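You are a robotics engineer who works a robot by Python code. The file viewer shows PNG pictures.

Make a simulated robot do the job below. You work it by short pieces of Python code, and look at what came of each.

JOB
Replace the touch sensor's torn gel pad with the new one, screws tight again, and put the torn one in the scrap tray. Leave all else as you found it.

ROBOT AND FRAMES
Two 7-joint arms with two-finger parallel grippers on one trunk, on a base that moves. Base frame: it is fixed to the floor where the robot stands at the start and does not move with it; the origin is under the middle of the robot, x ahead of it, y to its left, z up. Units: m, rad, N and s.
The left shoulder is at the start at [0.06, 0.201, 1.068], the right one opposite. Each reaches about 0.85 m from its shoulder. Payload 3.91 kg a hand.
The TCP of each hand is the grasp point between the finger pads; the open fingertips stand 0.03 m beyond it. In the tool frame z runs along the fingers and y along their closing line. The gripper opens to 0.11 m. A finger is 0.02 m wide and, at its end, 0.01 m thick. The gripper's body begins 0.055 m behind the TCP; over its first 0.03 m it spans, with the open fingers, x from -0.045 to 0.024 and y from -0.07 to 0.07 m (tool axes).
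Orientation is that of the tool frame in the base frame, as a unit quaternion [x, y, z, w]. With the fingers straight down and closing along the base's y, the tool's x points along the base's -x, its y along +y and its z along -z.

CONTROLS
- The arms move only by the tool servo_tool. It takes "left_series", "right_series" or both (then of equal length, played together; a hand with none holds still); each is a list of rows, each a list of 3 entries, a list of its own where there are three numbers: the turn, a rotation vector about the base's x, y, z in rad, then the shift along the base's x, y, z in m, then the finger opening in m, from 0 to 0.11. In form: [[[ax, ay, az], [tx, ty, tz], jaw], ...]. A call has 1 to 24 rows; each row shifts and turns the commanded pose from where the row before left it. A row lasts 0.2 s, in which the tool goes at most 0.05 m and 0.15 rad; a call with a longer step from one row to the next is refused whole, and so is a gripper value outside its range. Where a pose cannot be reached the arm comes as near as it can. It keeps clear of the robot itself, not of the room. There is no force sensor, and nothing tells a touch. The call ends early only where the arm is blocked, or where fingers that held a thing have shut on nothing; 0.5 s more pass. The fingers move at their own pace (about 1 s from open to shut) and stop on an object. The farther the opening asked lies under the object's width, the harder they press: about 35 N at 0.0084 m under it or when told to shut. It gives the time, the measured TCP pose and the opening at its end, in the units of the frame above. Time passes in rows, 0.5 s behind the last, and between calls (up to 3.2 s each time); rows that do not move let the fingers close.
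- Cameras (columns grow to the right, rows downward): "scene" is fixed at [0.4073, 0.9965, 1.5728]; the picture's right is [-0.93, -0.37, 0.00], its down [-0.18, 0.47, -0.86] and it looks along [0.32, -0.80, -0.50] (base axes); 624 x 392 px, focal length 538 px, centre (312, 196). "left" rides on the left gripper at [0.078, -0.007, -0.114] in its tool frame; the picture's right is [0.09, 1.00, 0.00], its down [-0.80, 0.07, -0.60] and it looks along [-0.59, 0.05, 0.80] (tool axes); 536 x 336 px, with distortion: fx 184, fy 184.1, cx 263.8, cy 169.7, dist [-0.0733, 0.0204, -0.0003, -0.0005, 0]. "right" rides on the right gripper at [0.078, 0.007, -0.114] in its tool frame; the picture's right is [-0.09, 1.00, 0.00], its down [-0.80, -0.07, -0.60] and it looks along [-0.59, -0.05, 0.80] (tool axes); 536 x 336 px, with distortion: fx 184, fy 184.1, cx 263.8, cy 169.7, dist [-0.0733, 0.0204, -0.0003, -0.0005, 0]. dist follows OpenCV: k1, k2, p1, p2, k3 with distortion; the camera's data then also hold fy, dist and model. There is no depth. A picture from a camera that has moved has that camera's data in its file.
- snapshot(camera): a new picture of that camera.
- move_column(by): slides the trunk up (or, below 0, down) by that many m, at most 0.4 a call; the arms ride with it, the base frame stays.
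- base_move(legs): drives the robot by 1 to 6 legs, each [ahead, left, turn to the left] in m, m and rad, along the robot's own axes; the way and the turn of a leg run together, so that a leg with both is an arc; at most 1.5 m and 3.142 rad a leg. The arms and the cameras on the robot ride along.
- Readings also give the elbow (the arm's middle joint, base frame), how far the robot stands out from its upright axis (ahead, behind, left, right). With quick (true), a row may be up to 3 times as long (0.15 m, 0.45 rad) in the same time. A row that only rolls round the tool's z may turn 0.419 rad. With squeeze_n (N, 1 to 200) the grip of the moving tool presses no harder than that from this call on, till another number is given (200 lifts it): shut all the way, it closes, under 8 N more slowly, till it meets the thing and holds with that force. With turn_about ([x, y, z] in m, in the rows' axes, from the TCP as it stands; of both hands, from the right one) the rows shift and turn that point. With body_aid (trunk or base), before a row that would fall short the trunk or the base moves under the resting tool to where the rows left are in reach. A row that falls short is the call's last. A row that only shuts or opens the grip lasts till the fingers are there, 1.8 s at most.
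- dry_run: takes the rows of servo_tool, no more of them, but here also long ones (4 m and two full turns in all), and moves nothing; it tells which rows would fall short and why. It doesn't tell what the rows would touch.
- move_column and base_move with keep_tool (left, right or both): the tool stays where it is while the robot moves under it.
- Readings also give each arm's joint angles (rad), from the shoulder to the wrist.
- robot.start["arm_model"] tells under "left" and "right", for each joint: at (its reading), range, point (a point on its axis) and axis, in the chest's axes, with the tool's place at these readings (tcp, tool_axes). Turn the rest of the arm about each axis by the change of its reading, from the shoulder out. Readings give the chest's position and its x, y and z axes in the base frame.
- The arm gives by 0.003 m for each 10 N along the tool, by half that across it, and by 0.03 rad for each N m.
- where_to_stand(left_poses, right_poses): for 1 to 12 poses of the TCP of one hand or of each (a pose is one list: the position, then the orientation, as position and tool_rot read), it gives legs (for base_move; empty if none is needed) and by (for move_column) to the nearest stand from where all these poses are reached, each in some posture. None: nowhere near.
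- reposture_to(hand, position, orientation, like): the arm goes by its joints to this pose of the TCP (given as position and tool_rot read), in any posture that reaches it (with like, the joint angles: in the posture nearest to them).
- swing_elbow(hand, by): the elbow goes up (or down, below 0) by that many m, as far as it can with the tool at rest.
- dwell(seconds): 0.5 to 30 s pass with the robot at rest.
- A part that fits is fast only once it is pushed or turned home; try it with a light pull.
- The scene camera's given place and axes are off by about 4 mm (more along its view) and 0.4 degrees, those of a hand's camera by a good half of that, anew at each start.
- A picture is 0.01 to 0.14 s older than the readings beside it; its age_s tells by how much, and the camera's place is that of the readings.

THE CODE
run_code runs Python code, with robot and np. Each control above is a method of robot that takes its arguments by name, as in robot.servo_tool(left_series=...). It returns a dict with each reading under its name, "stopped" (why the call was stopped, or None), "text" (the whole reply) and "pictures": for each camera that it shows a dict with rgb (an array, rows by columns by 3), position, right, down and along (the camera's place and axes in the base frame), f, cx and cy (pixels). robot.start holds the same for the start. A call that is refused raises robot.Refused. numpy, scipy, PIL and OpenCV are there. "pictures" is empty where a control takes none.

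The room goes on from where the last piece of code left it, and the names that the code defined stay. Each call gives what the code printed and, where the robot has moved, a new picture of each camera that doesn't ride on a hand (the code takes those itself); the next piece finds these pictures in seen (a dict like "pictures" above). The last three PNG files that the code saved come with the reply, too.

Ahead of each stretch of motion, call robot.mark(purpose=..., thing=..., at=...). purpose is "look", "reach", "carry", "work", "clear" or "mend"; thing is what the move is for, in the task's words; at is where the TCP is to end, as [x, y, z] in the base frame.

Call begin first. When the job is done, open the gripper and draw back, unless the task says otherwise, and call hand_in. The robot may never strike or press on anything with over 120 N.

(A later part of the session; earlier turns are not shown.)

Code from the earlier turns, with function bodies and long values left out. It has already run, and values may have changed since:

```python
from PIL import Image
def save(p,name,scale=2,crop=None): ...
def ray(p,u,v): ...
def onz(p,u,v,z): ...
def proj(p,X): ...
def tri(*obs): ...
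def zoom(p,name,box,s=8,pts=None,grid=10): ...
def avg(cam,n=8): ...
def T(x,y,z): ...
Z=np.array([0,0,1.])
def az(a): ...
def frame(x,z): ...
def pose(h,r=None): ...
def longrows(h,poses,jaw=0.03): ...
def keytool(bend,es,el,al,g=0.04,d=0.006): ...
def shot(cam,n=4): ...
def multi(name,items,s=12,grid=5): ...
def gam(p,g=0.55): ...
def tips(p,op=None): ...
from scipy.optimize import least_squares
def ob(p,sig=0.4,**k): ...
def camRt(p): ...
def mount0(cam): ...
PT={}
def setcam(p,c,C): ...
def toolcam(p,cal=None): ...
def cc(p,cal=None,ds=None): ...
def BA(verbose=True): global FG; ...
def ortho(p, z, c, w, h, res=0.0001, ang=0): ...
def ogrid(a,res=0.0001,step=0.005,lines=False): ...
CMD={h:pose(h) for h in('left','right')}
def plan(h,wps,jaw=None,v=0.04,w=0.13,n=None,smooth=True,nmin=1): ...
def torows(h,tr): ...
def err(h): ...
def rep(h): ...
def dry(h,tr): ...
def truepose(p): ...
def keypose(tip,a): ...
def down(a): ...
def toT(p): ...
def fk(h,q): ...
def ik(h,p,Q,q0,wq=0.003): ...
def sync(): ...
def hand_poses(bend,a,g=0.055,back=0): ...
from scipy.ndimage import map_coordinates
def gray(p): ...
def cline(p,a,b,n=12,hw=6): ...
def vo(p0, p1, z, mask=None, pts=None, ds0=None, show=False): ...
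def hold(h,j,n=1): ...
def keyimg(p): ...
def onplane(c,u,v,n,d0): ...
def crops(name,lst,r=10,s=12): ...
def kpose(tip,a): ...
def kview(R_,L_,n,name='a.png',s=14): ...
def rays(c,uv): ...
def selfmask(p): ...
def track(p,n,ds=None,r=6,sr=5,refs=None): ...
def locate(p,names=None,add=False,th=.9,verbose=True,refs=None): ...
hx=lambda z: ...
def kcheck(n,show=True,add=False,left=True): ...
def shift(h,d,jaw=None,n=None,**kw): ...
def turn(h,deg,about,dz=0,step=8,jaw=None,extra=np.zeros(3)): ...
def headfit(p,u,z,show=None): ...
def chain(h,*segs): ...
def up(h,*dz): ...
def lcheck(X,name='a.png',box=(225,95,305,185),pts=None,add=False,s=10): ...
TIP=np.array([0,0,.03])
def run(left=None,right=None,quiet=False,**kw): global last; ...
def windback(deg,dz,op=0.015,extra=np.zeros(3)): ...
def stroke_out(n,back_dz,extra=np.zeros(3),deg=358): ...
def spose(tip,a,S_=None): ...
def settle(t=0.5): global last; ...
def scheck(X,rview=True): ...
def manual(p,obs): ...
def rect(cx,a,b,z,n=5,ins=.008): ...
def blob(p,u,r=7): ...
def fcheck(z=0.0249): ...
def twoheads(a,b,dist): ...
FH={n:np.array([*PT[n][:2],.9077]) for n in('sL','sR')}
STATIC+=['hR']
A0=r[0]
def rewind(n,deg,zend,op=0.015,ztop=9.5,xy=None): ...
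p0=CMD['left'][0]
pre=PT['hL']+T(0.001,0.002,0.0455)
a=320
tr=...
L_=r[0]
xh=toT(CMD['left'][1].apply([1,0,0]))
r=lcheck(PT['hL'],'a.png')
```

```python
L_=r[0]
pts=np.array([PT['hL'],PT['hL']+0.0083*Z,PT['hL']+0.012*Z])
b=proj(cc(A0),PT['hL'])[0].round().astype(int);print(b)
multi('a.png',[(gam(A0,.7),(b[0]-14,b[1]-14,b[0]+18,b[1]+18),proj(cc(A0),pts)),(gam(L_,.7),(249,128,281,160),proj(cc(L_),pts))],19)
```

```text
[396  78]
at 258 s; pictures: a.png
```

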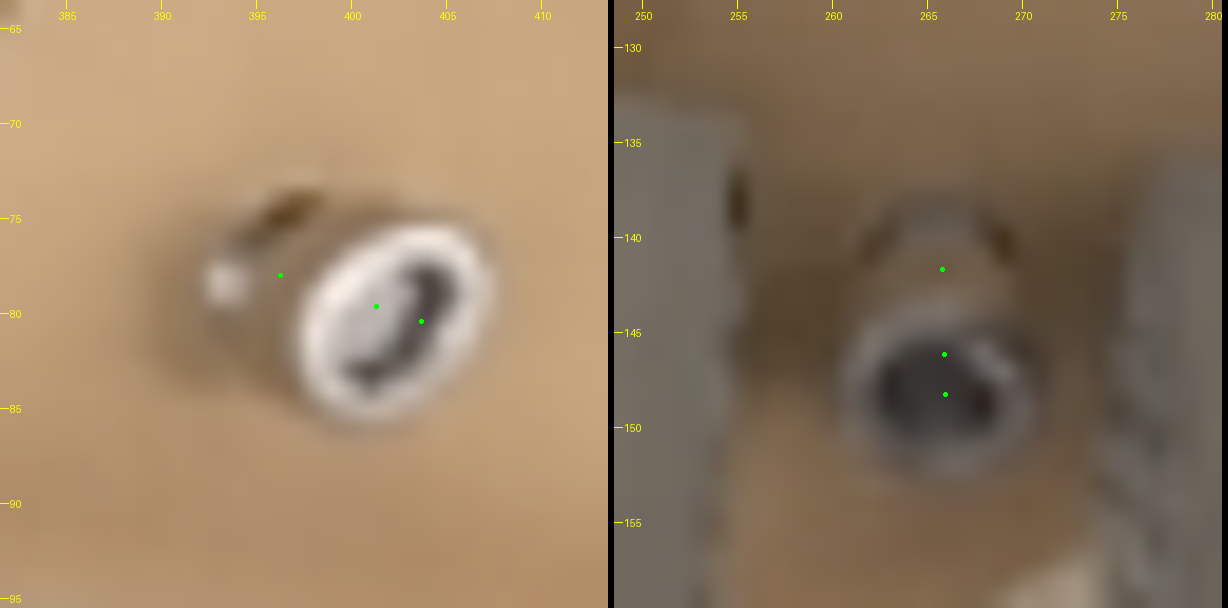

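```python
def tri(obs,x0):
    f=lambda x:np.concatenate([(proj(c,x)[0]-np.array(u)) for c,u in obs])
    s=least_squares(f,np.array(x0),x_scale=1e-3);return s.x,s.fun
H,e=tri([(cc(A0),(402.3,80.5)),(cc(L_),(265.5,148.1))],PT['hL']);print(toT(H-PT['hL'])*1000,e)
t,Q=r[2];print('in tool',Q.inv().apply(H-t)*1000, Q.inv().apply(PT['hL']-t)*1000)
```

```text
[-0.2594  0.5569 10.8742] [-0.0229 -0.0961  0.0719  0.0591]
in tool [ 0.2054  0.6055 22.5758] [ 0.7632  0.8161 33.451 ]
at 258 s; pictures: none, as the robot has not moved
```

```python
p,Q=CMD['left'];p1=p+0.0019*Z
run(left=[(p1,Q,0.018),(p1,Q,0.018),(p1,Q,0.0),(p1,Q,0.0)],squeeze_n=20)
r=lcheck(PT['hL'],'a.png')
```

```text
left t 259.5 [ 0.7025 -0.373   0.898 ] err mm [-0.4 -0.9 -1.2] mrad [ 2.6  5.4 -3.1] open 0.0094 q [-0.984, 1.454, -0.942, 0.932, 0.709, 1.257, 2.723]
149 left n 1 med 0.01 ds [ 0.8 -0.9 -0.4 -0.  -0.1  0.1] bad []
tips-target (T,mm) [0.95 0.97 6.41] cmd [0.31 2.58 8.1 ] az 319.8 rot err [ 1.4  5.7 -3. ] open 0.0094
at 260 s; pictures: scene, a.png
```

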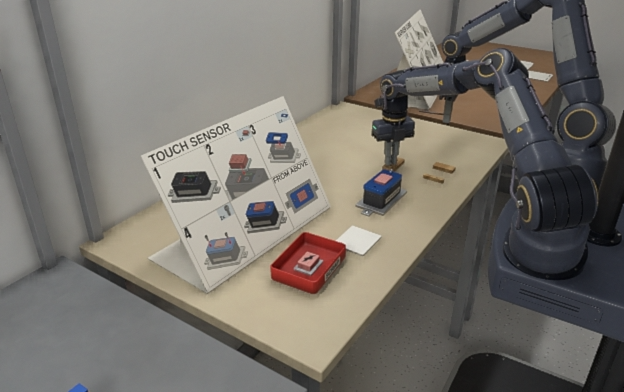

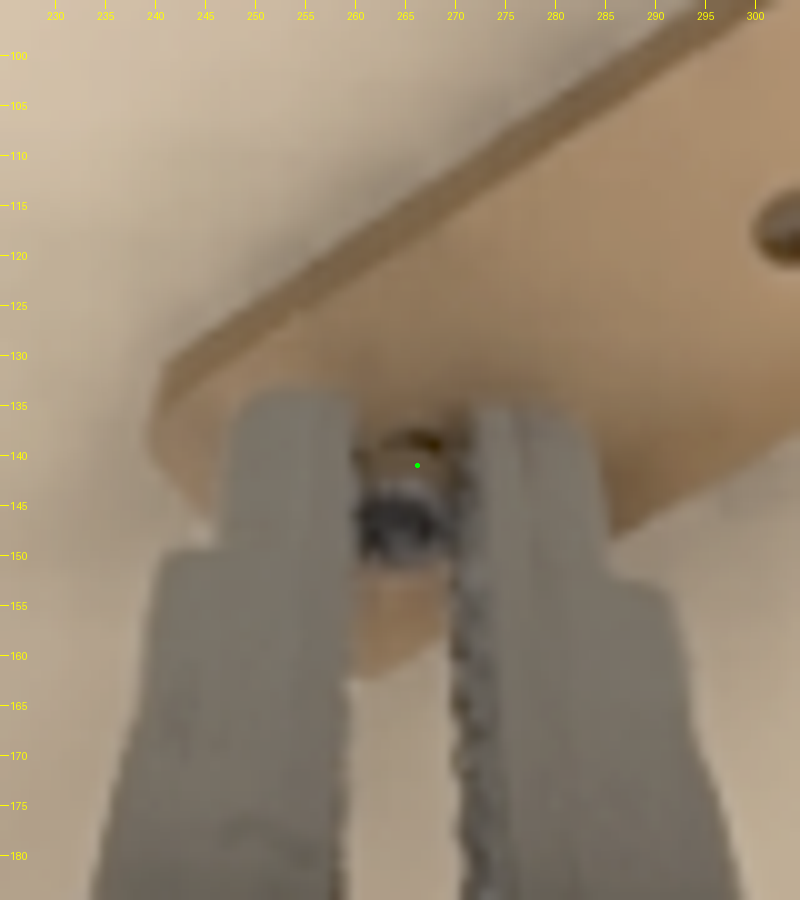

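```python
p,Q=CMD['left'];p1=p+Q.apply([0,0.001,0])
robot.mark(purpose='carry',thing='left screw',at=list(map(float,FH['sL']+0.034*Z)))
run(left=[(p1+d*Z,Q,0.0) for d in (0.0005,0.005,0.015,0.03)])
r=lcheck(PT['hL'],None)
multi('a.png',[(gam(r[0],.55),(248,120,282,160),proj(toolcam(r[0]),np.array([[0,0,.0255],[0,0,.0455]])))],19)
```

```text
left t 260.8 [ 0.7009 -0.3731  0.9271] err mm [-1.2 -0.4 -2.1] mrad [ 1.8  3.6 -3.1] open 0.0094 q [-0.998, 1.407, -0.953, 0.925, 0.688, 1.306, 2.733]
150 left n 1 med 0.01 ds [ 0.6 -0.1 -0.2 -0.  -0.1  0.1] bad []
tips-target (T,mm) [-0.92  1.19 35.74] cmd [-0.33  1.81 38.1 ] az 319.8 rot err [ 1.   3.8 -3. ] open 0.0094
at 261 s; pictures: scene, a.png
```

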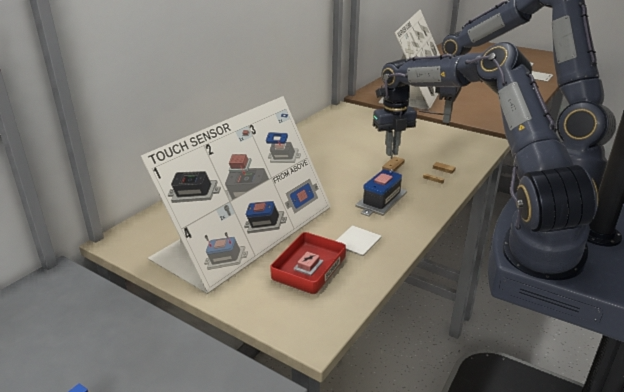

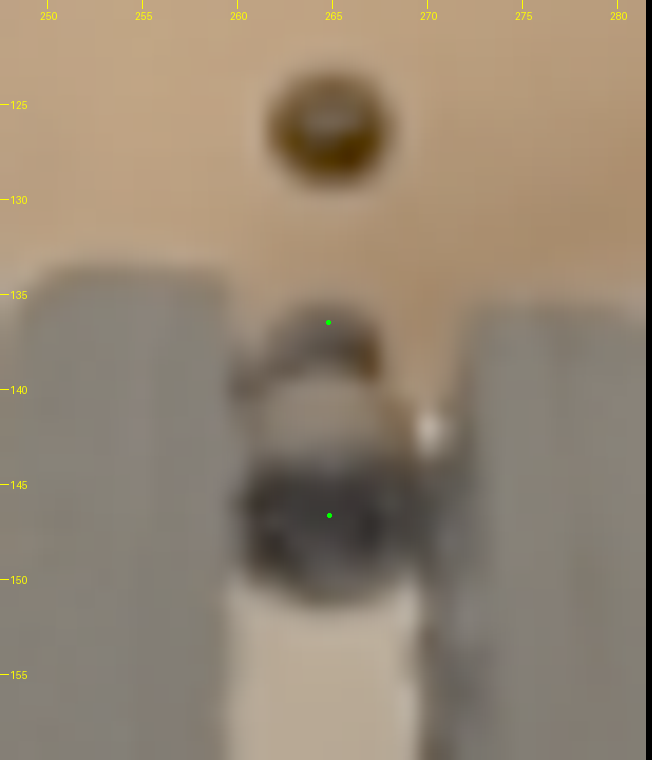

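```python
STATIC=list(dict.fromkeys(STATIC+['hL']))
r=lcheck(PT['hL'],None);L_=r[0];t,Q=r[2]
R_=shot('right',8);locate(R_)
pts=np.array([t+Q.apply(x) for x in ([0,0,.03],[0,0,.0425],[0,0,.0455])])
b=proj(cc(R_),pts[1])[0].round().astype(int);print(b)
multi('a.png',[(gam(R_,.6),(b[0]-22,b[1]-26,b[0]+22,b[1]+14),proj(cc(R_),pts))],19)
save(R_,'b.png',2)
```

```text
151 left n 1 med 0.01 ds [ 0.6 -0.1 -0.2 -0.  -0.1  0.1] bad []
tips-target (T,mm) [-0.92  1.19 35.74] cmd [-0.33  1.81 38.1 ] az 319.8 rot err [ 1.   3.8 -3. ] open 0.0094
152 right n 4 med 0.22 ds [ 0.6  0.2  0.3 -0.5 -2.6 -1.3] bad ['r2FL', 'r1FL']
[428 182]
at 261 s; pictures: a.png, b.png
```

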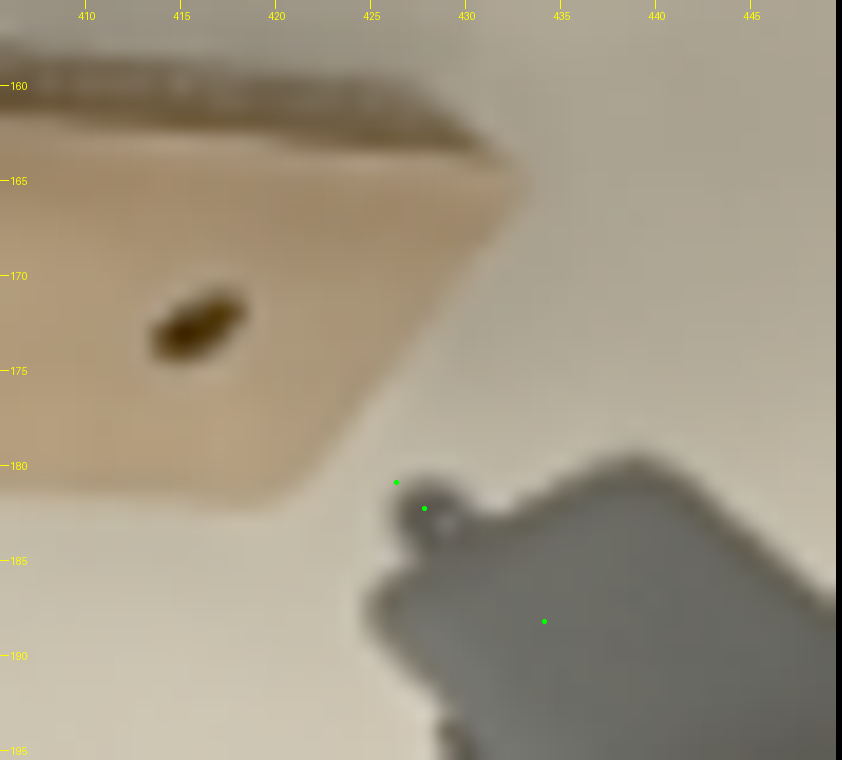

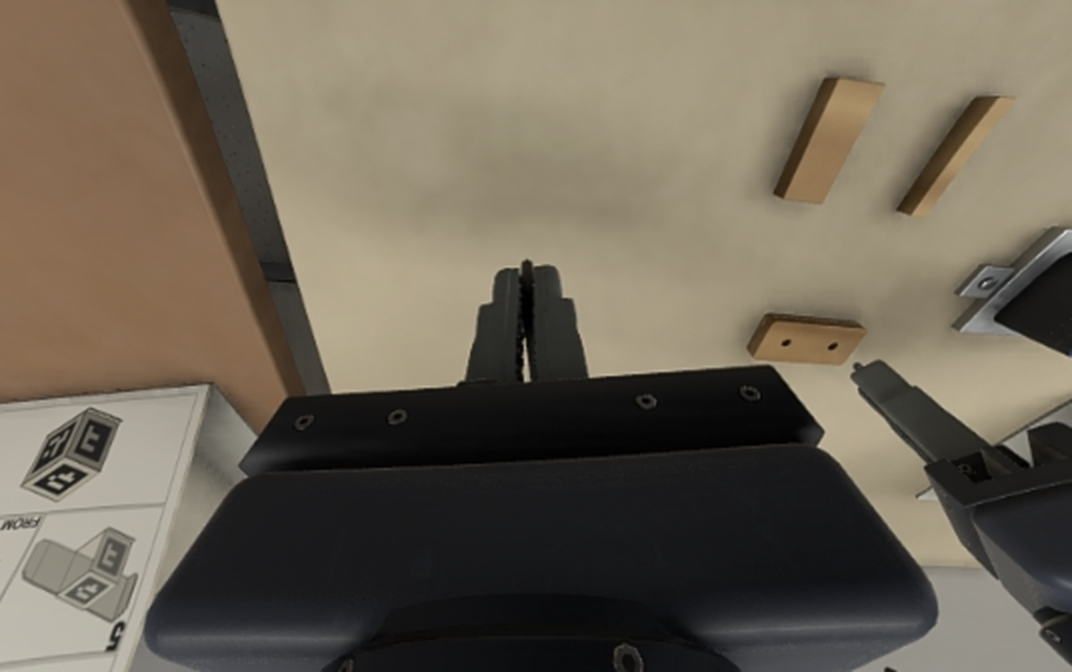

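```python
ST=np.array([0,-0.0002,0.0425])
HLf=FH['sL']+T(0.0022,0.0004,0)
pe,Qe=spose(HLf+T(-0.001,0.0012,0.006),356)
p,Q=CMD['left']
w1=p+T(-0.012,0.035,0);w1[2]=0.968
w2=p+T(-0.03,0.09,0);w2[2]=0.982
w3=pe+T(0.003,-0.02,0);w3[2]=0.976
tr=plan('left',[(w1,down(326)),(w2,down(337)),(w3,down(353)),(pe+0.010*Z,Qe),(pe,Qe)],v=0.028)
dry('left',tr)
run(left=tr+[tr[-1]])
r=scheck(HLf,rview=False)
```

```text
every row is in reach
left t 263.3 [ 0.6874 -0.1529  0.9561] err mm [-2.4 -0.3 -0.1] mrad [ 1.1  7.9 -3.1] open 0.0094 q [-1.072, 1.105, -1.201, 1.637, 0.731, 1.108, 2.784]
153 left n 7 med 0.13 ds [ 1.  -1.4 -0.2  0.5  0.1 -2.1] bad ['r2NL']
tips-target (T,mm) [-2.22 -1.01 18.17] cmd [-1.01  1.   18.5 ] az 355.7 rot err [-0.1  8.2 -5.2] open 0.0094
screw tip - hole [-2.31 -0.81  5.67]
at 263 s; pictures: scene, a.png
```

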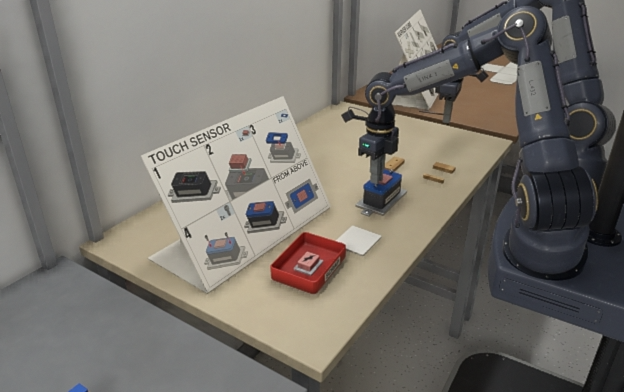

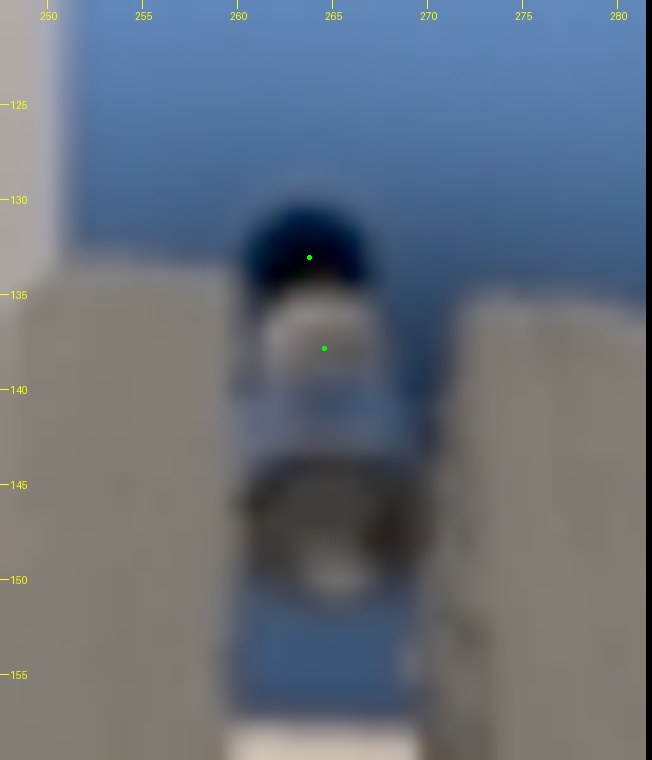

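```python
shift('left',[1.6,0.4,-3.2],n=3)
r=scheck(HLf,rview=False)
```

```text
left t 264.2 [ 0.6895 -0.1521  0.9522] err mm [-1.9  0.4 -0.8] mrad [ 1.1  7.9 -3.1] open 0.0094 q [-1.061, 1.11, -1.196, 1.632, 0.737, 1.103, 2.78]
154 left n 8 med 0.21 ds [ 1.2 -1.4 -0.3 -0.9 -0.7 -1.8] bad ['r2NL']
tips-target (T,mm) [-0.12  0.26 14.21] cmd [ 0.59  1.4  15.3 ] az 355.7 rot err [-1.3  7.1 -5. ] open 0.0094
screw tip - hole [-0.19  0.45  1.71]
at 264 s; pictures: scene, a.png
```

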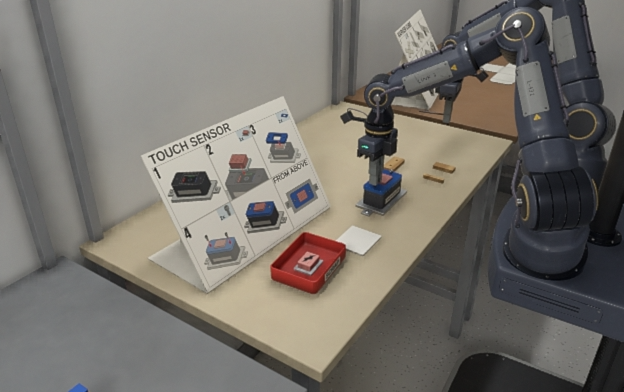

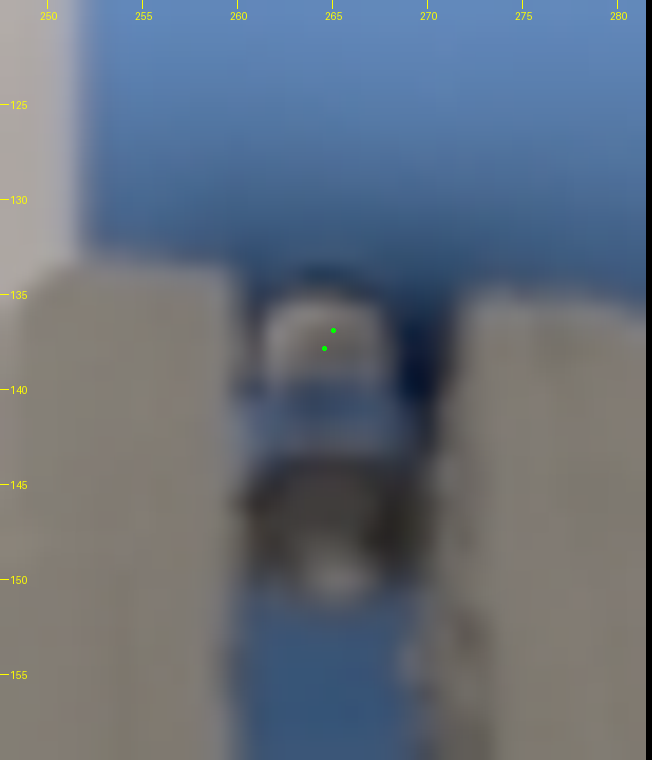

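```python
shift('left',[0,-0.4,-4.8],n=3)
r=scheck(HLf,rview=False)
```

```text
left t 265.1 [ 0.6892 -0.1543  0.9471] err mm [-2.1 -1.4 -1.1] mrad [ 1.1  7.9 -3.1] open 0.0094 q [-1.058, 1.119, -1.187, 1.634, 0.744, 1.093, 2.779]
155 left n 8 med 0.2 ds [ 1.4 -0.4 -0.  -0.4 -0.9 -2.2] bad ['r2NL']
tips-target (T,mm) [ 0.07 -0.91  9.36] cmd [ 0.59  1.   10.5 ] az 355.7 rot err [-0.7  7.  -5.4] open 0.0094
screw tip - hole [-0.   -0.72 -3.14]
at 265 s; pictures: scene, a.png
```

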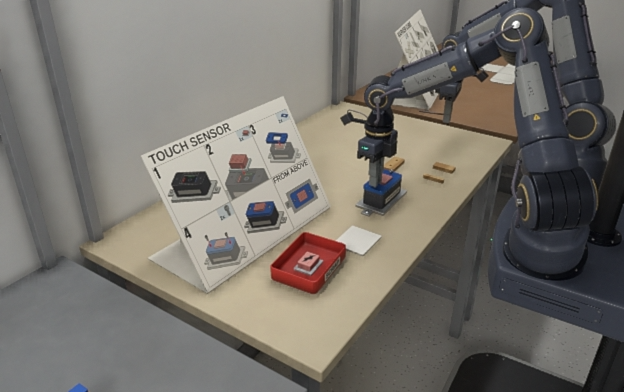

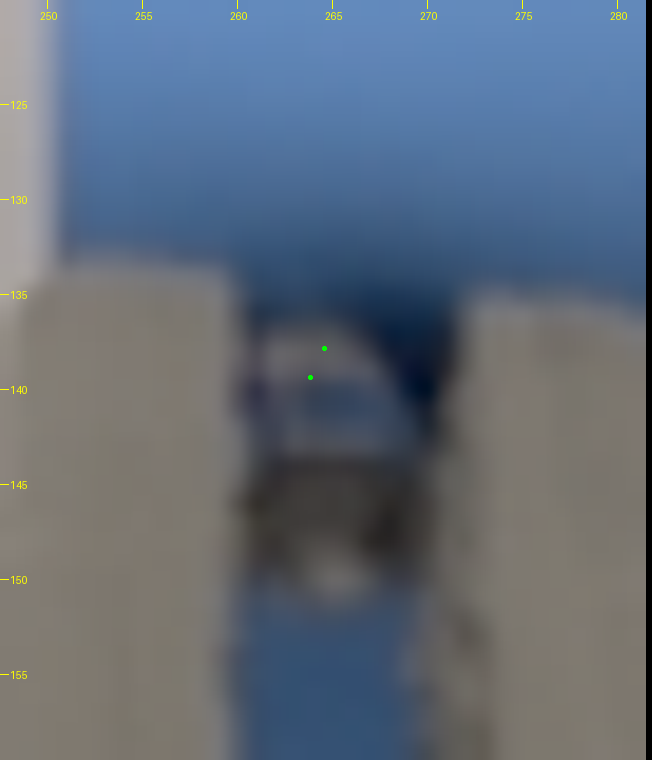

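```python
shift('left',[-1.6,0.0,-0.5],n=2)
r=scheck(FH['sL'],rview=False)
```

```text
left t 265.7 [ 0.689  -0.1523  0.9466] err mm [-0.8  0.3 -1.1] mrad [ 1.1  7.9 -3.1] open 0.0094 q [-1.058, 1.117, -1.187, 1.641, 0.744, 1.087, 2.777]
156 left n 8 med 0.2 ds [ 0.6 -1.5 -0.7 -0.7 -0.7 -1.9] bad ['r2NL']
tips-target (T,mm) [1.12 0.14 8.23] cmd [ 1.19  1.4  10.  ] az 355.7 rot err [-1.   7.2 -5.1] open 0.0094
screw tip - hole [ 1.05  0.33 -4.27]
at 266 s; pictures: scene, a.png
```

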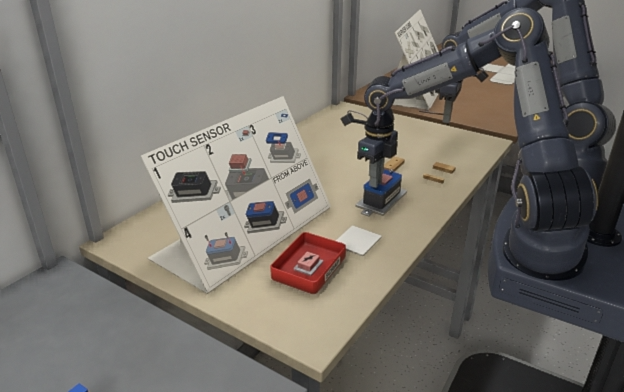

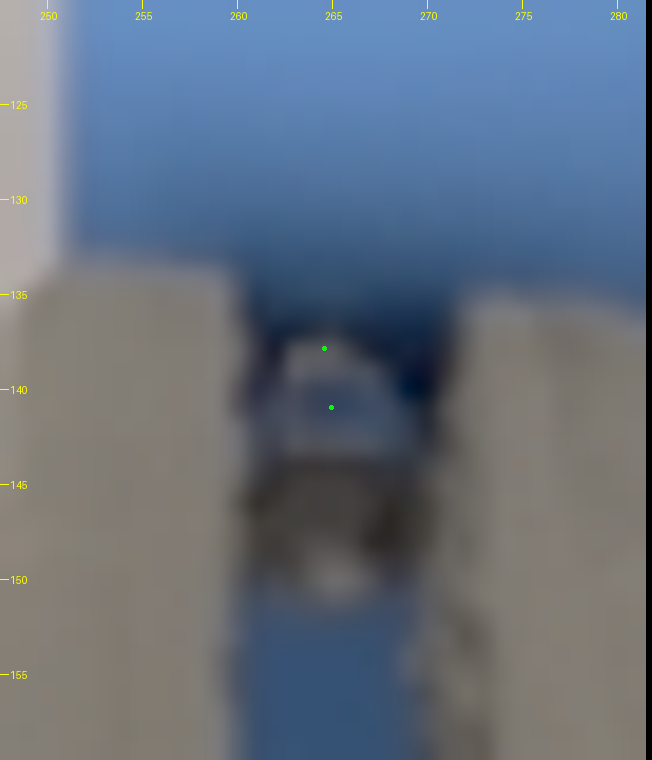

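```python
p,Q=CMD['left'];p1=p+T(-0.0014,-0.0001,0)
run(left=[(p1,Q,0),(p1-0.0003*Z,Q,0),(p1-0.002*Z,Q,0),(p1-0.0042*Z,Q,0)])
r=scheck(FH['sL'],rview=False)
```

```text
left t 266.8 [ 0.6864 -0.1522  0.9428] err mm [-2.   0.2 -0.7] mrad [-1.7  2.3 -5.1] open 0.0087 q [-1.059, 1.115, -1.182, 1.653, 0.75, 1.07, 2.77]
157 left n 7 med 0.19 ds [ 1.6 -1.6  0.9 -2.4 -1.2 -0.8] bad ['r2NL']
tips-target (T,mm) [-0.27 -0.26  5.99] cmd [-0.21  1.3   5.8 ] az 355.7 rot err [-4.2  0.2 -5.9] open 0.0087
screw tip - hole [-0.26 -0.12 -6.51]
at 267 s; pictures: scene, a.png
```

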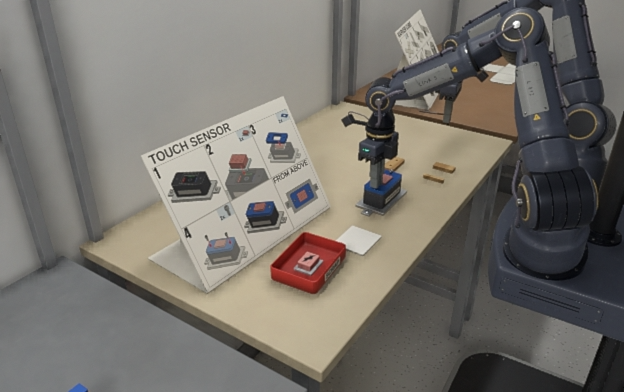

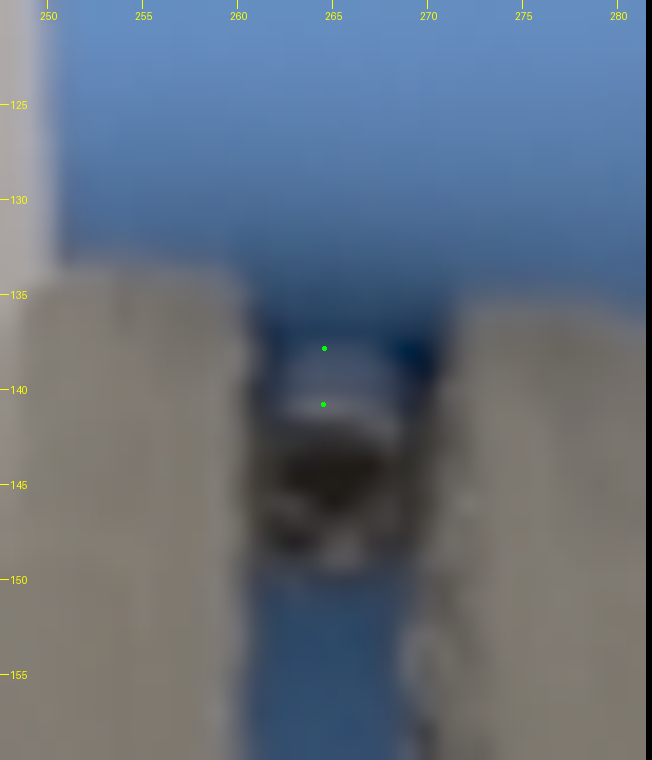

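```python
robot.mark(purpose='work',thing='left screw',at=list(map(float,CMD['left'][0]-0.0012*Z)))
run(left=turn('left',-356,TIP,dz=-0.0012,step=22.6),quiet=True)
r=scheck(FH['sL'],rview=False);rep('left')
```

```text
158 left n 7 med 0.13 ds [ 0.8 -1.2  0.6 -0.1 -1.7 -2.5] bad []
tips-target (T,mm) [-0.03 -0.38  4.68] cmd [-0.21  1.3   4.6 ] az 0.1 rot err [-0.3  4.3  1.2] open 0.0088
screw tip - hole [-0.08 -0.18 -7.82]
left t 270.4 [ 0.6875 -0.1529  0.9418] err mm [-0.9 -0.5 -0.5] mrad [0.6 6.  3.7] open 0.0088 q [-0.152, 0.744, 0.279, 1.646, -0.613, 1.012, -2.416]
at 270 s; pictures: scene, a.png
```

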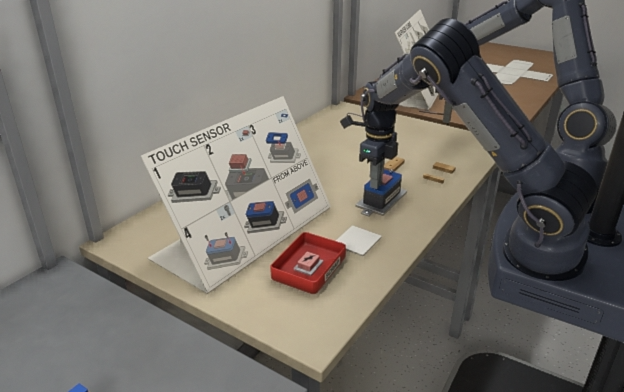

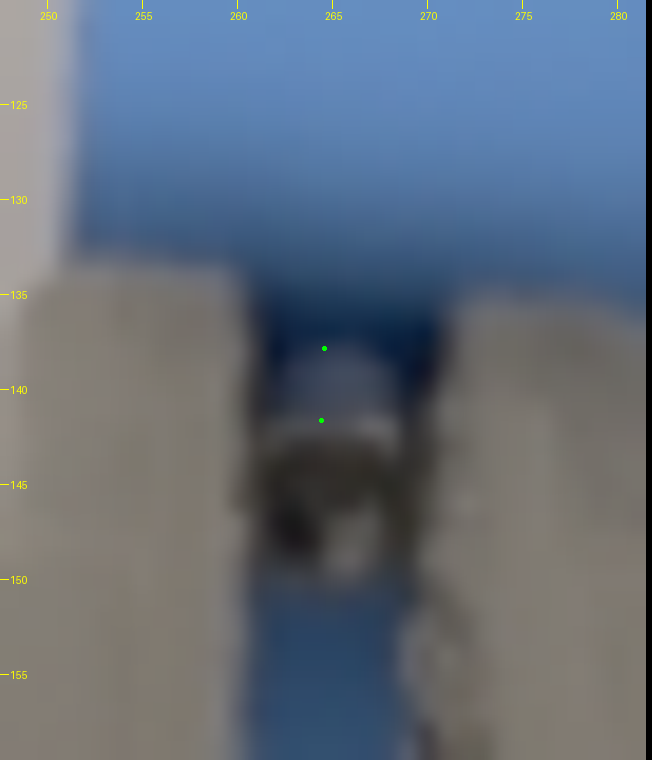

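```python
shift('left',[0,0,3.0],n=2,quiet=True)
r=scheck(FH['sL'],rview=False);rep('left')
```

```text
159 left n 7 med 0.17 ds [ 0.9 -1.2  0.6 -0.5 -1.9 -0.5] bad []
tips-target (T,mm) [ 0.04 -0.39  4.66] cmd [-0.21  1.3   7.6 ] az 360.0 rot err [-1.2  8.  -0.8] open 0.0088
screw tip - hole [-0.06 -0.2  -7.84]
left t 271.0 [ 0.6876 -0.1529  0.9418] err mm [-0.8 -0.5 -3.5] mrad [ 1.   9.9 -0.3] open 0.0088 q [-0.15, 0.742, 0.281, 1.646, -0.611, 1.014, -2.417]
at 271 s; pictures: scene, a.png
```

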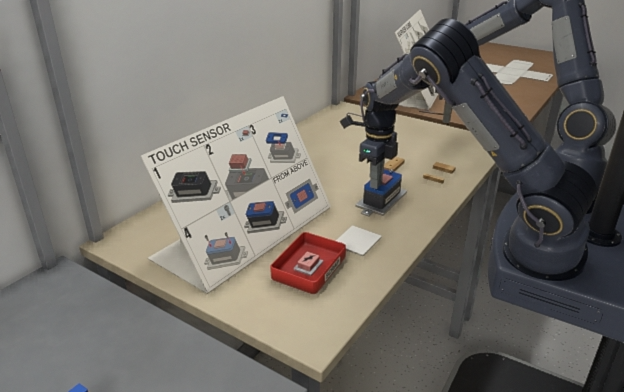

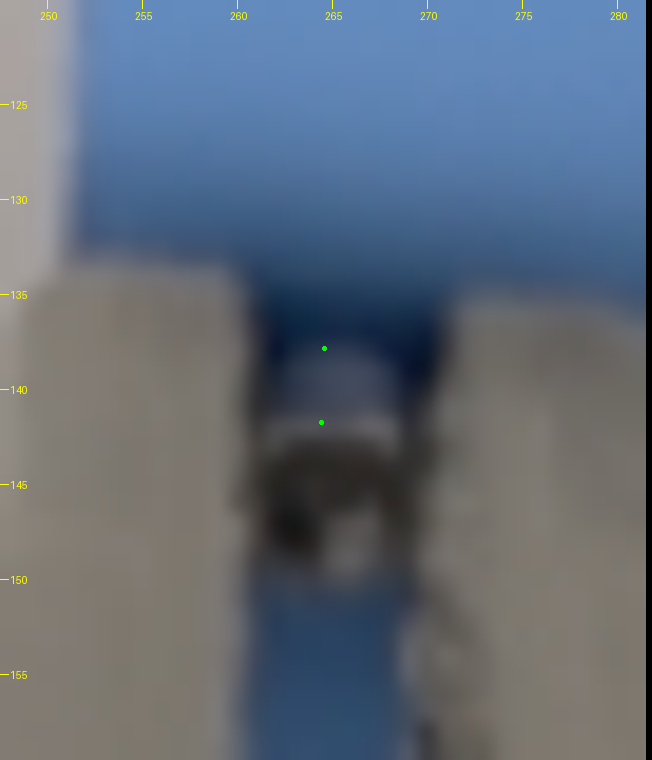

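```python
def cycle(n,zend,deg=356,back=356,dz=-0.0008,xy=None):
    run(left=rewind(n,back,zend,xy=xy),quiet=True)
    a=lcheck(FH[n],None);e=a[1]
    if max(abs(e[:2]))>2 or not 1.2<e[2]<5:
        multi('a.png',[(gam(a[0],.55),(248,125,282,160),proj(cc(a[0]),np.array([FH[n],PT[n]])))],19);print('check failed');return a,None
    run(left=chain('left',lambda:hold('left',0.0),lambda:turn('left',-deg,TIP,dz=dz,step=22.6)),quiet=True,squeeze_n=20)
    b=lcheck(FH[n],None);rep('left')
    multi('a.png',[(gam(x[0],.55),(248,125,282,160),proj(cc(x[0]),np.array([FH[n],PT[n]]))) for x in (a,b)],19)
    return a,b
c2=cycle('sL',3.8)
```

```text
160 left n 7 med 0.18 ds [ 1.7 -1.5  0.1 -2.  -0.8 -2.1] bad ['r2NL']
tips-target (T,mm) [ 0.34 -0.63  2.01] cmd [-0.21  1.3   3.8 ] az 355.7 rot err [-6.1  2.5 -5.2] open 0.0144
161 left n 8 med 0.21 ds [ 1.   0.4  0.6 -1.1 -1.  -1.2] bad ['r2NL']
tips-target (T,mm) [-0.21 -0.15  1.88] cmd [-0.21  1.3   3.  ] az 359.2 rot err [ -3.3   2.6 -13.6] open 0.0085
left t 280.2 [ 0.6872 -0.1541  0.939 ] err mm [-1.2 -1.7 -1.7] mrad [ -1.6   4.2 -12.4] open 0.0085 q [-0.136, 0.747, 0.298, 1.655, -0.634, 1.004, -2.414]
at 280 s; pictures: scene, a.png
```

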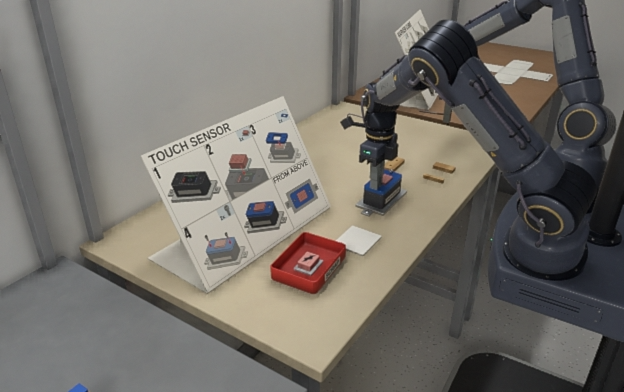

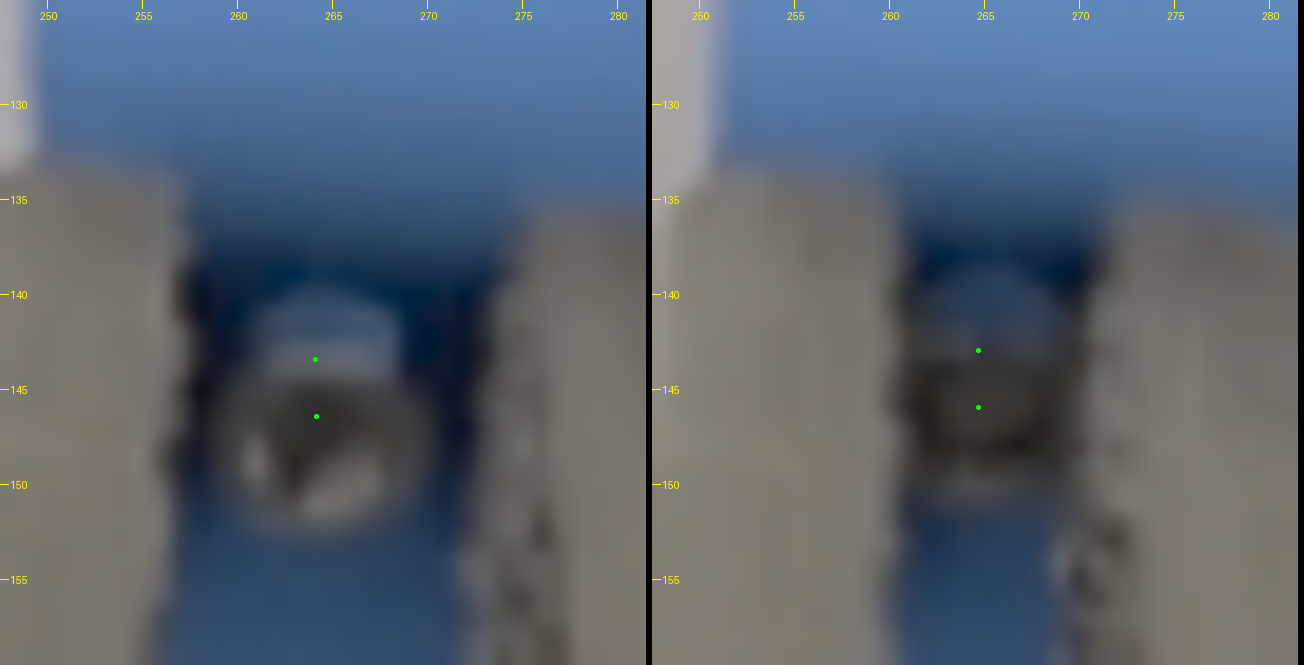

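```python
c3=cycle('sL',4.4)
```

```text
162 left n 8 med 0.22 ds [ 0.7 -1.3  0.5 -1.6 -1.  -2.3] bad ['r2NL']
tips-target (T,mm) [0.82 0.17 3.01] cmd [-0.21  1.3   4.4 ] az 355.8 rot err [-3.6  2.6 -3.5] open 0.0146
163 left n 8 med 0.17 ds [ 0.7 -1.2  0.4  0.6 -0.3 -0.9] bad ['r2NL']
tips-target (T,mm) [ 1.25 -0.09  2.39] cmd [-0.21  1.3   3.6 ] az 359.5 rot err [-1.3 -0.3 -9.4] open 0.0088
left t 289.4 [ 0.6888 -0.1528  0.9397] err mm [ 0.4 -0.4 -1.6] mrad [-2.   0.2 -8.4] open 0.0088 q [-0.127, 0.747, 0.314, 1.651, -0.646, 1.012, -2.403]
at 289 s; pictures: scene, a.png
```

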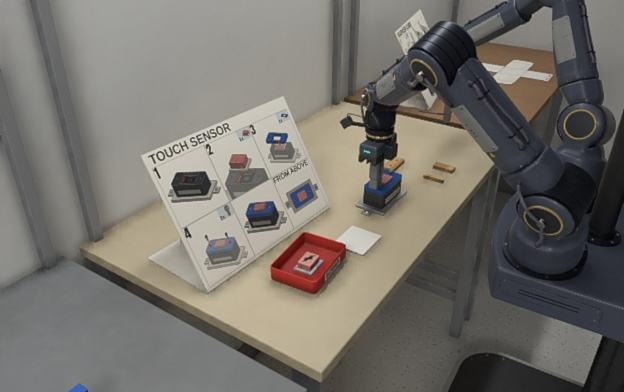

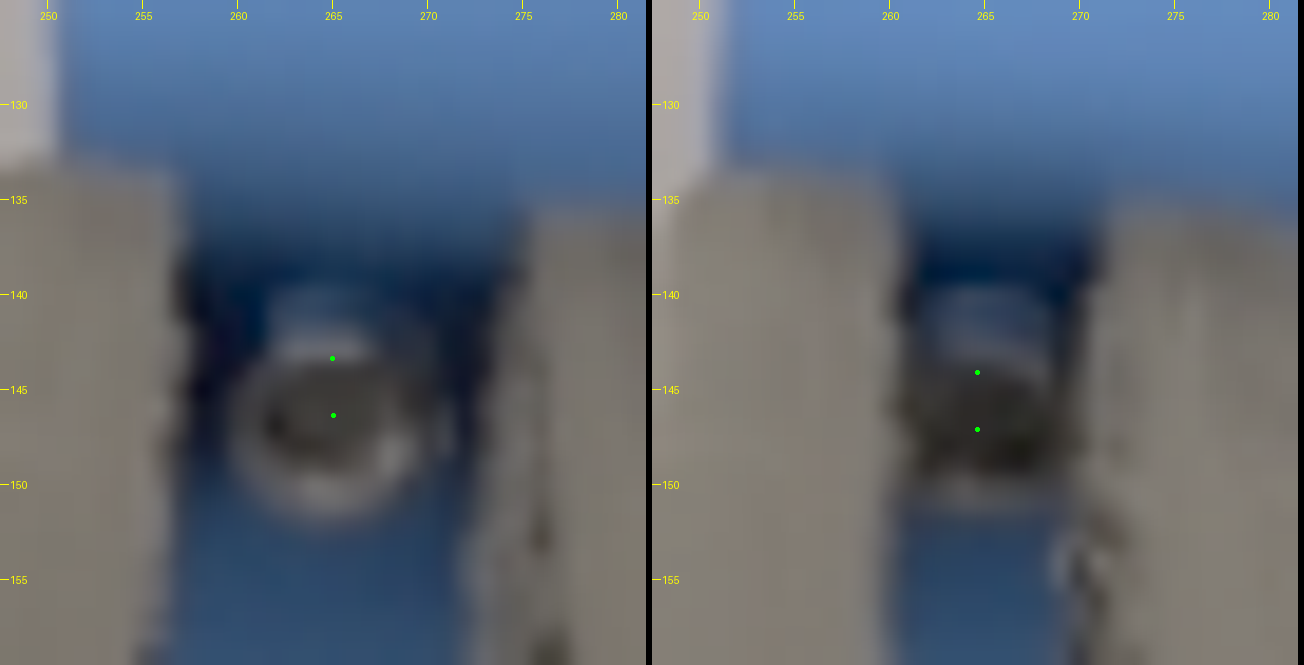

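```python
run(left=rewind('sL',356,9.5),quiet=True)
r=lcheck(FH['sL'],None);rep('left')
multi('a.png',[(gam(x[0],.55),(248,125,282,160),proj(cc(x[0]),np.array([FH['sL'],PT['sL']]))) for x in (c3[0],r)],19)
```

```text
164 left n 8 med 0.21 ds [ 2.   0.1  1.7 -2.2 -1.4 -3.2] bad ['r2NL']
tips-target (T,mm) [ 0.35 -0.28  8.58] cmd [-0.21  1.3   9.5 ] az 356.0 rot err [-4.4  6.  -0.4] open 0.0149
left t 294.0 [ 0.6868 -0.1541  0.9446] err mm [-1.6 -1.7 -2.6] mrad [-0.9  8.2  2.8] open 0.0149 q [-1.045, 1.086, -1.147, 1.648, 0.703, 1.058, 2.806]
at 294 s; pictures: scene, a.png
```

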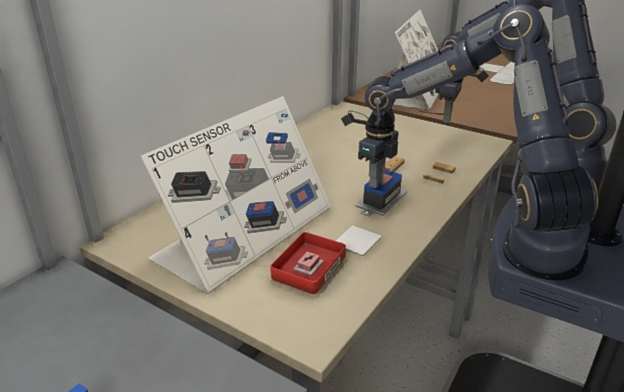

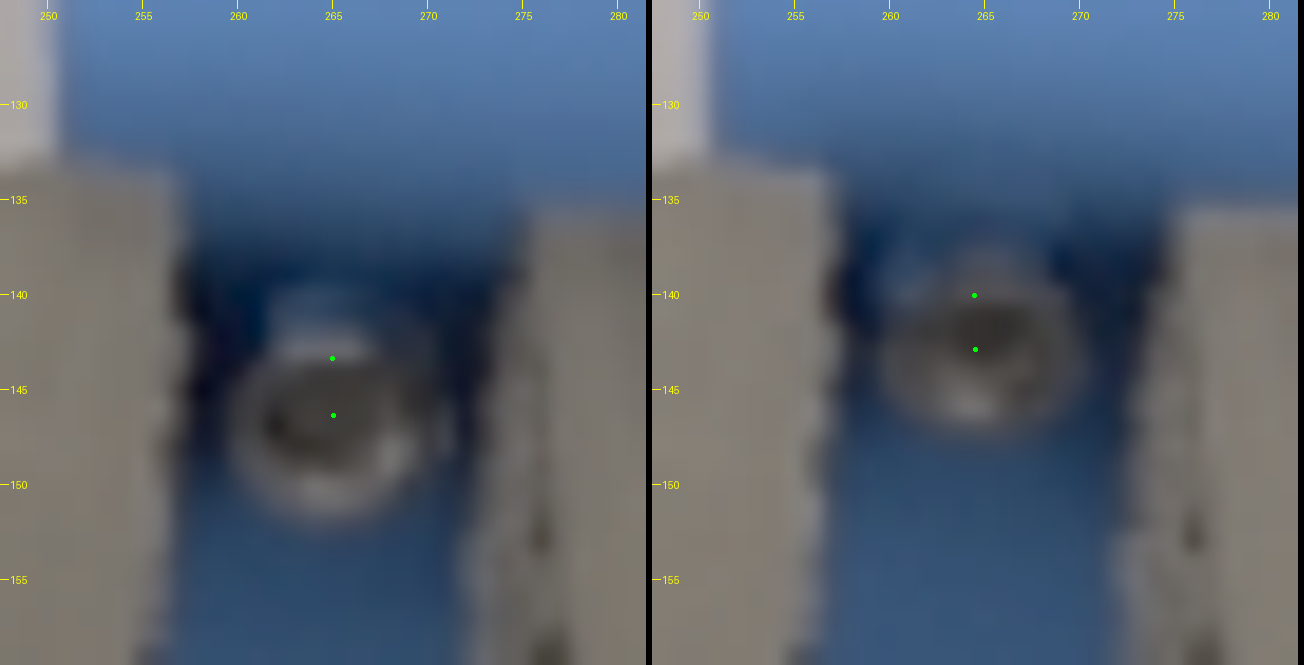

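```python
p,Q=CMD['left'];p1=p-0.0052*Z
run(left=chain('left',lambda:[(p-0.003*Z,Q,0.015),(p1,Q,0.015),(p1,Q,0.0)]),quiet=True,squeeze_n=20)
a=lcheck(FH['sL'],None)
run(left=turn('left',-270,TIP,dz=-0.0004,step=22.6),quiet=True)
b=lcheck(FH['sL'],None);rep('left')
multi('a.png',[(gam(x[0],.55),(248,125,282,160),proj(cc(x[0]),np.array([FH['sL'],PT['sL']]))) for x in (a,b)],19)
```

```text
165 left n 8 med 0.22 ds [ 0.5 -1.1  0.8 -2.9 -0.8 -1.6] bad ['r2NL']
tips-target (T,mm) [ 0.4  -0.24  4.8 ] cmd [-0.21  1.3   4.3 ] az 355.8 rot err [-4.9  2.5 -2.7] open 0.0091
166 left n 3 med 0.08 ds [ 0.8  0.2  0.8  0.1 -0.2  0.5] bad []
tips-target (T,mm) [-0.21  0.13  4.49] cmd [-0.21  1.3   3.9 ] az 85.4 rot err [ -4.9  -9.  -10.7] open 0.009
left t 298.1 [ 0.6871 -0.1535  0.9414] err mm [-1.3 -1.1 -0.2] mrad [ -6.8  -7.6 -11.2] open 0.009 q [-0.365, 0.717, -0.023, 1.66, -0.396, 0.916, -1.08]
at 298 s; pictures: scene, a.png
```

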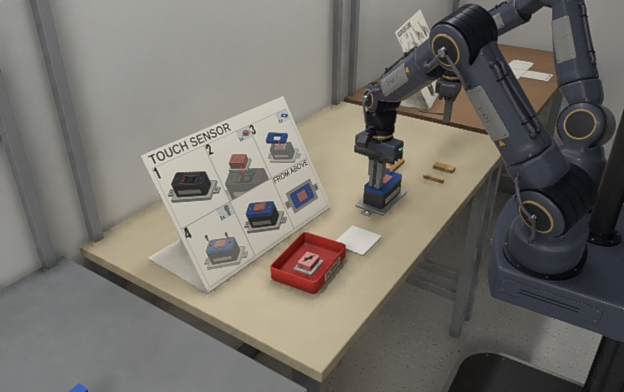

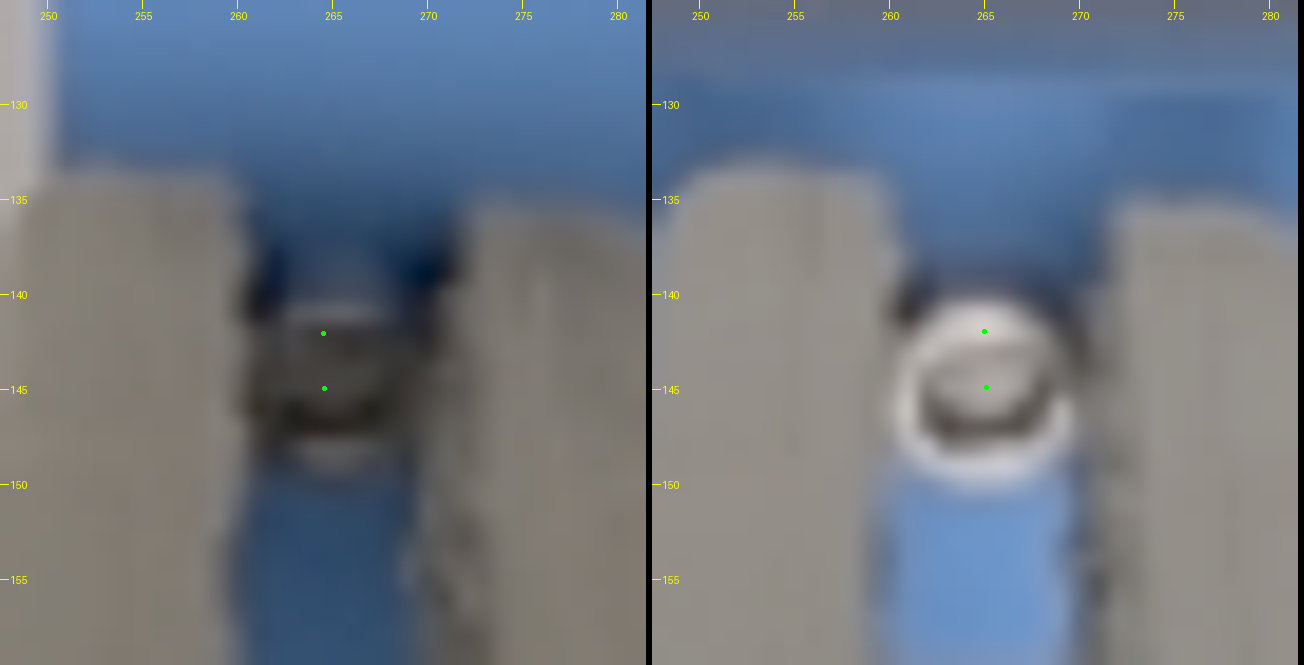

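```python
def hexview(items,n,name='a.png'):
    ims=[]
    for p_ in items:
        X=PT[n];g=(np.arange(300)-149.5)*0.00005
        W=X+T(1,0,0)[None,None,:]*(-g)[:,None,None]+T(0,1,0)[None,None,:]*(-g)[None,:,None]
        uv=proj(cc(p_),W.reshape(-1,3));I=map_coordinates(p_['rgb'][...,0].astype(float),[uv[:,1],uv[:,0]],order=3).reshape(300,300)
        c=I[60:240,60:240];I=np.clip((I-c.min())/(c.max()-c.min()),0,1)*255;ims.append(I)
    Image.fromarray(np.hstack(ims).astype(np.uint8)).resize((450*len(ims),450)).save(name)
run(left=turn('left',-30,TIP,dz=-0.0001,step=22.6),quiet=True)
c=lcheck(FH['sL'],None);rep('left')
multi('b.png',[(gam(x[0],.55),(248,125,282,160),None) for x in (b,c)],19)
hexview([a[0],b[0],c[0]],'sL')
for x in (b,c): print(headfit(x[0],proj(cc(x[0]),PT['sL'])[0],PT['sL'][2])[1:])
```

```text
167 left n 4 med 0.23 ds [ 1.6 -0.3  0.1 -0.3 -0.1 -2.9] bad []
tips-target (T,mm) [ 0.32 -0.05  3.81] cmd [-0.21  1.3   3.8 ] az 55.6 rot err [-3.  -6.8 -7.8] open 0.009
left t 298.9 [ 0.6868 -0.1534  0.9414] err mm [-1.6 -1.  -0.1] mrad [-4.1 -6.  -4.9] open 0.009 q [-0.278, 0.719, 0.101, 1.662, -0.496, 0.942, -1.525]
(array([264.9775, 145.4826]), np.float64(0.004578233135069831), np.float64(13.33258583291295), np.float64(1.3743877101173316))
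(array([261.3758, 145.1757]), np.float64(0.005159300410544263), np.float64(14.256432128324114), np.float64(0.4151481400330527))
at 299 s; pictures: scene, b.png, a.png
```

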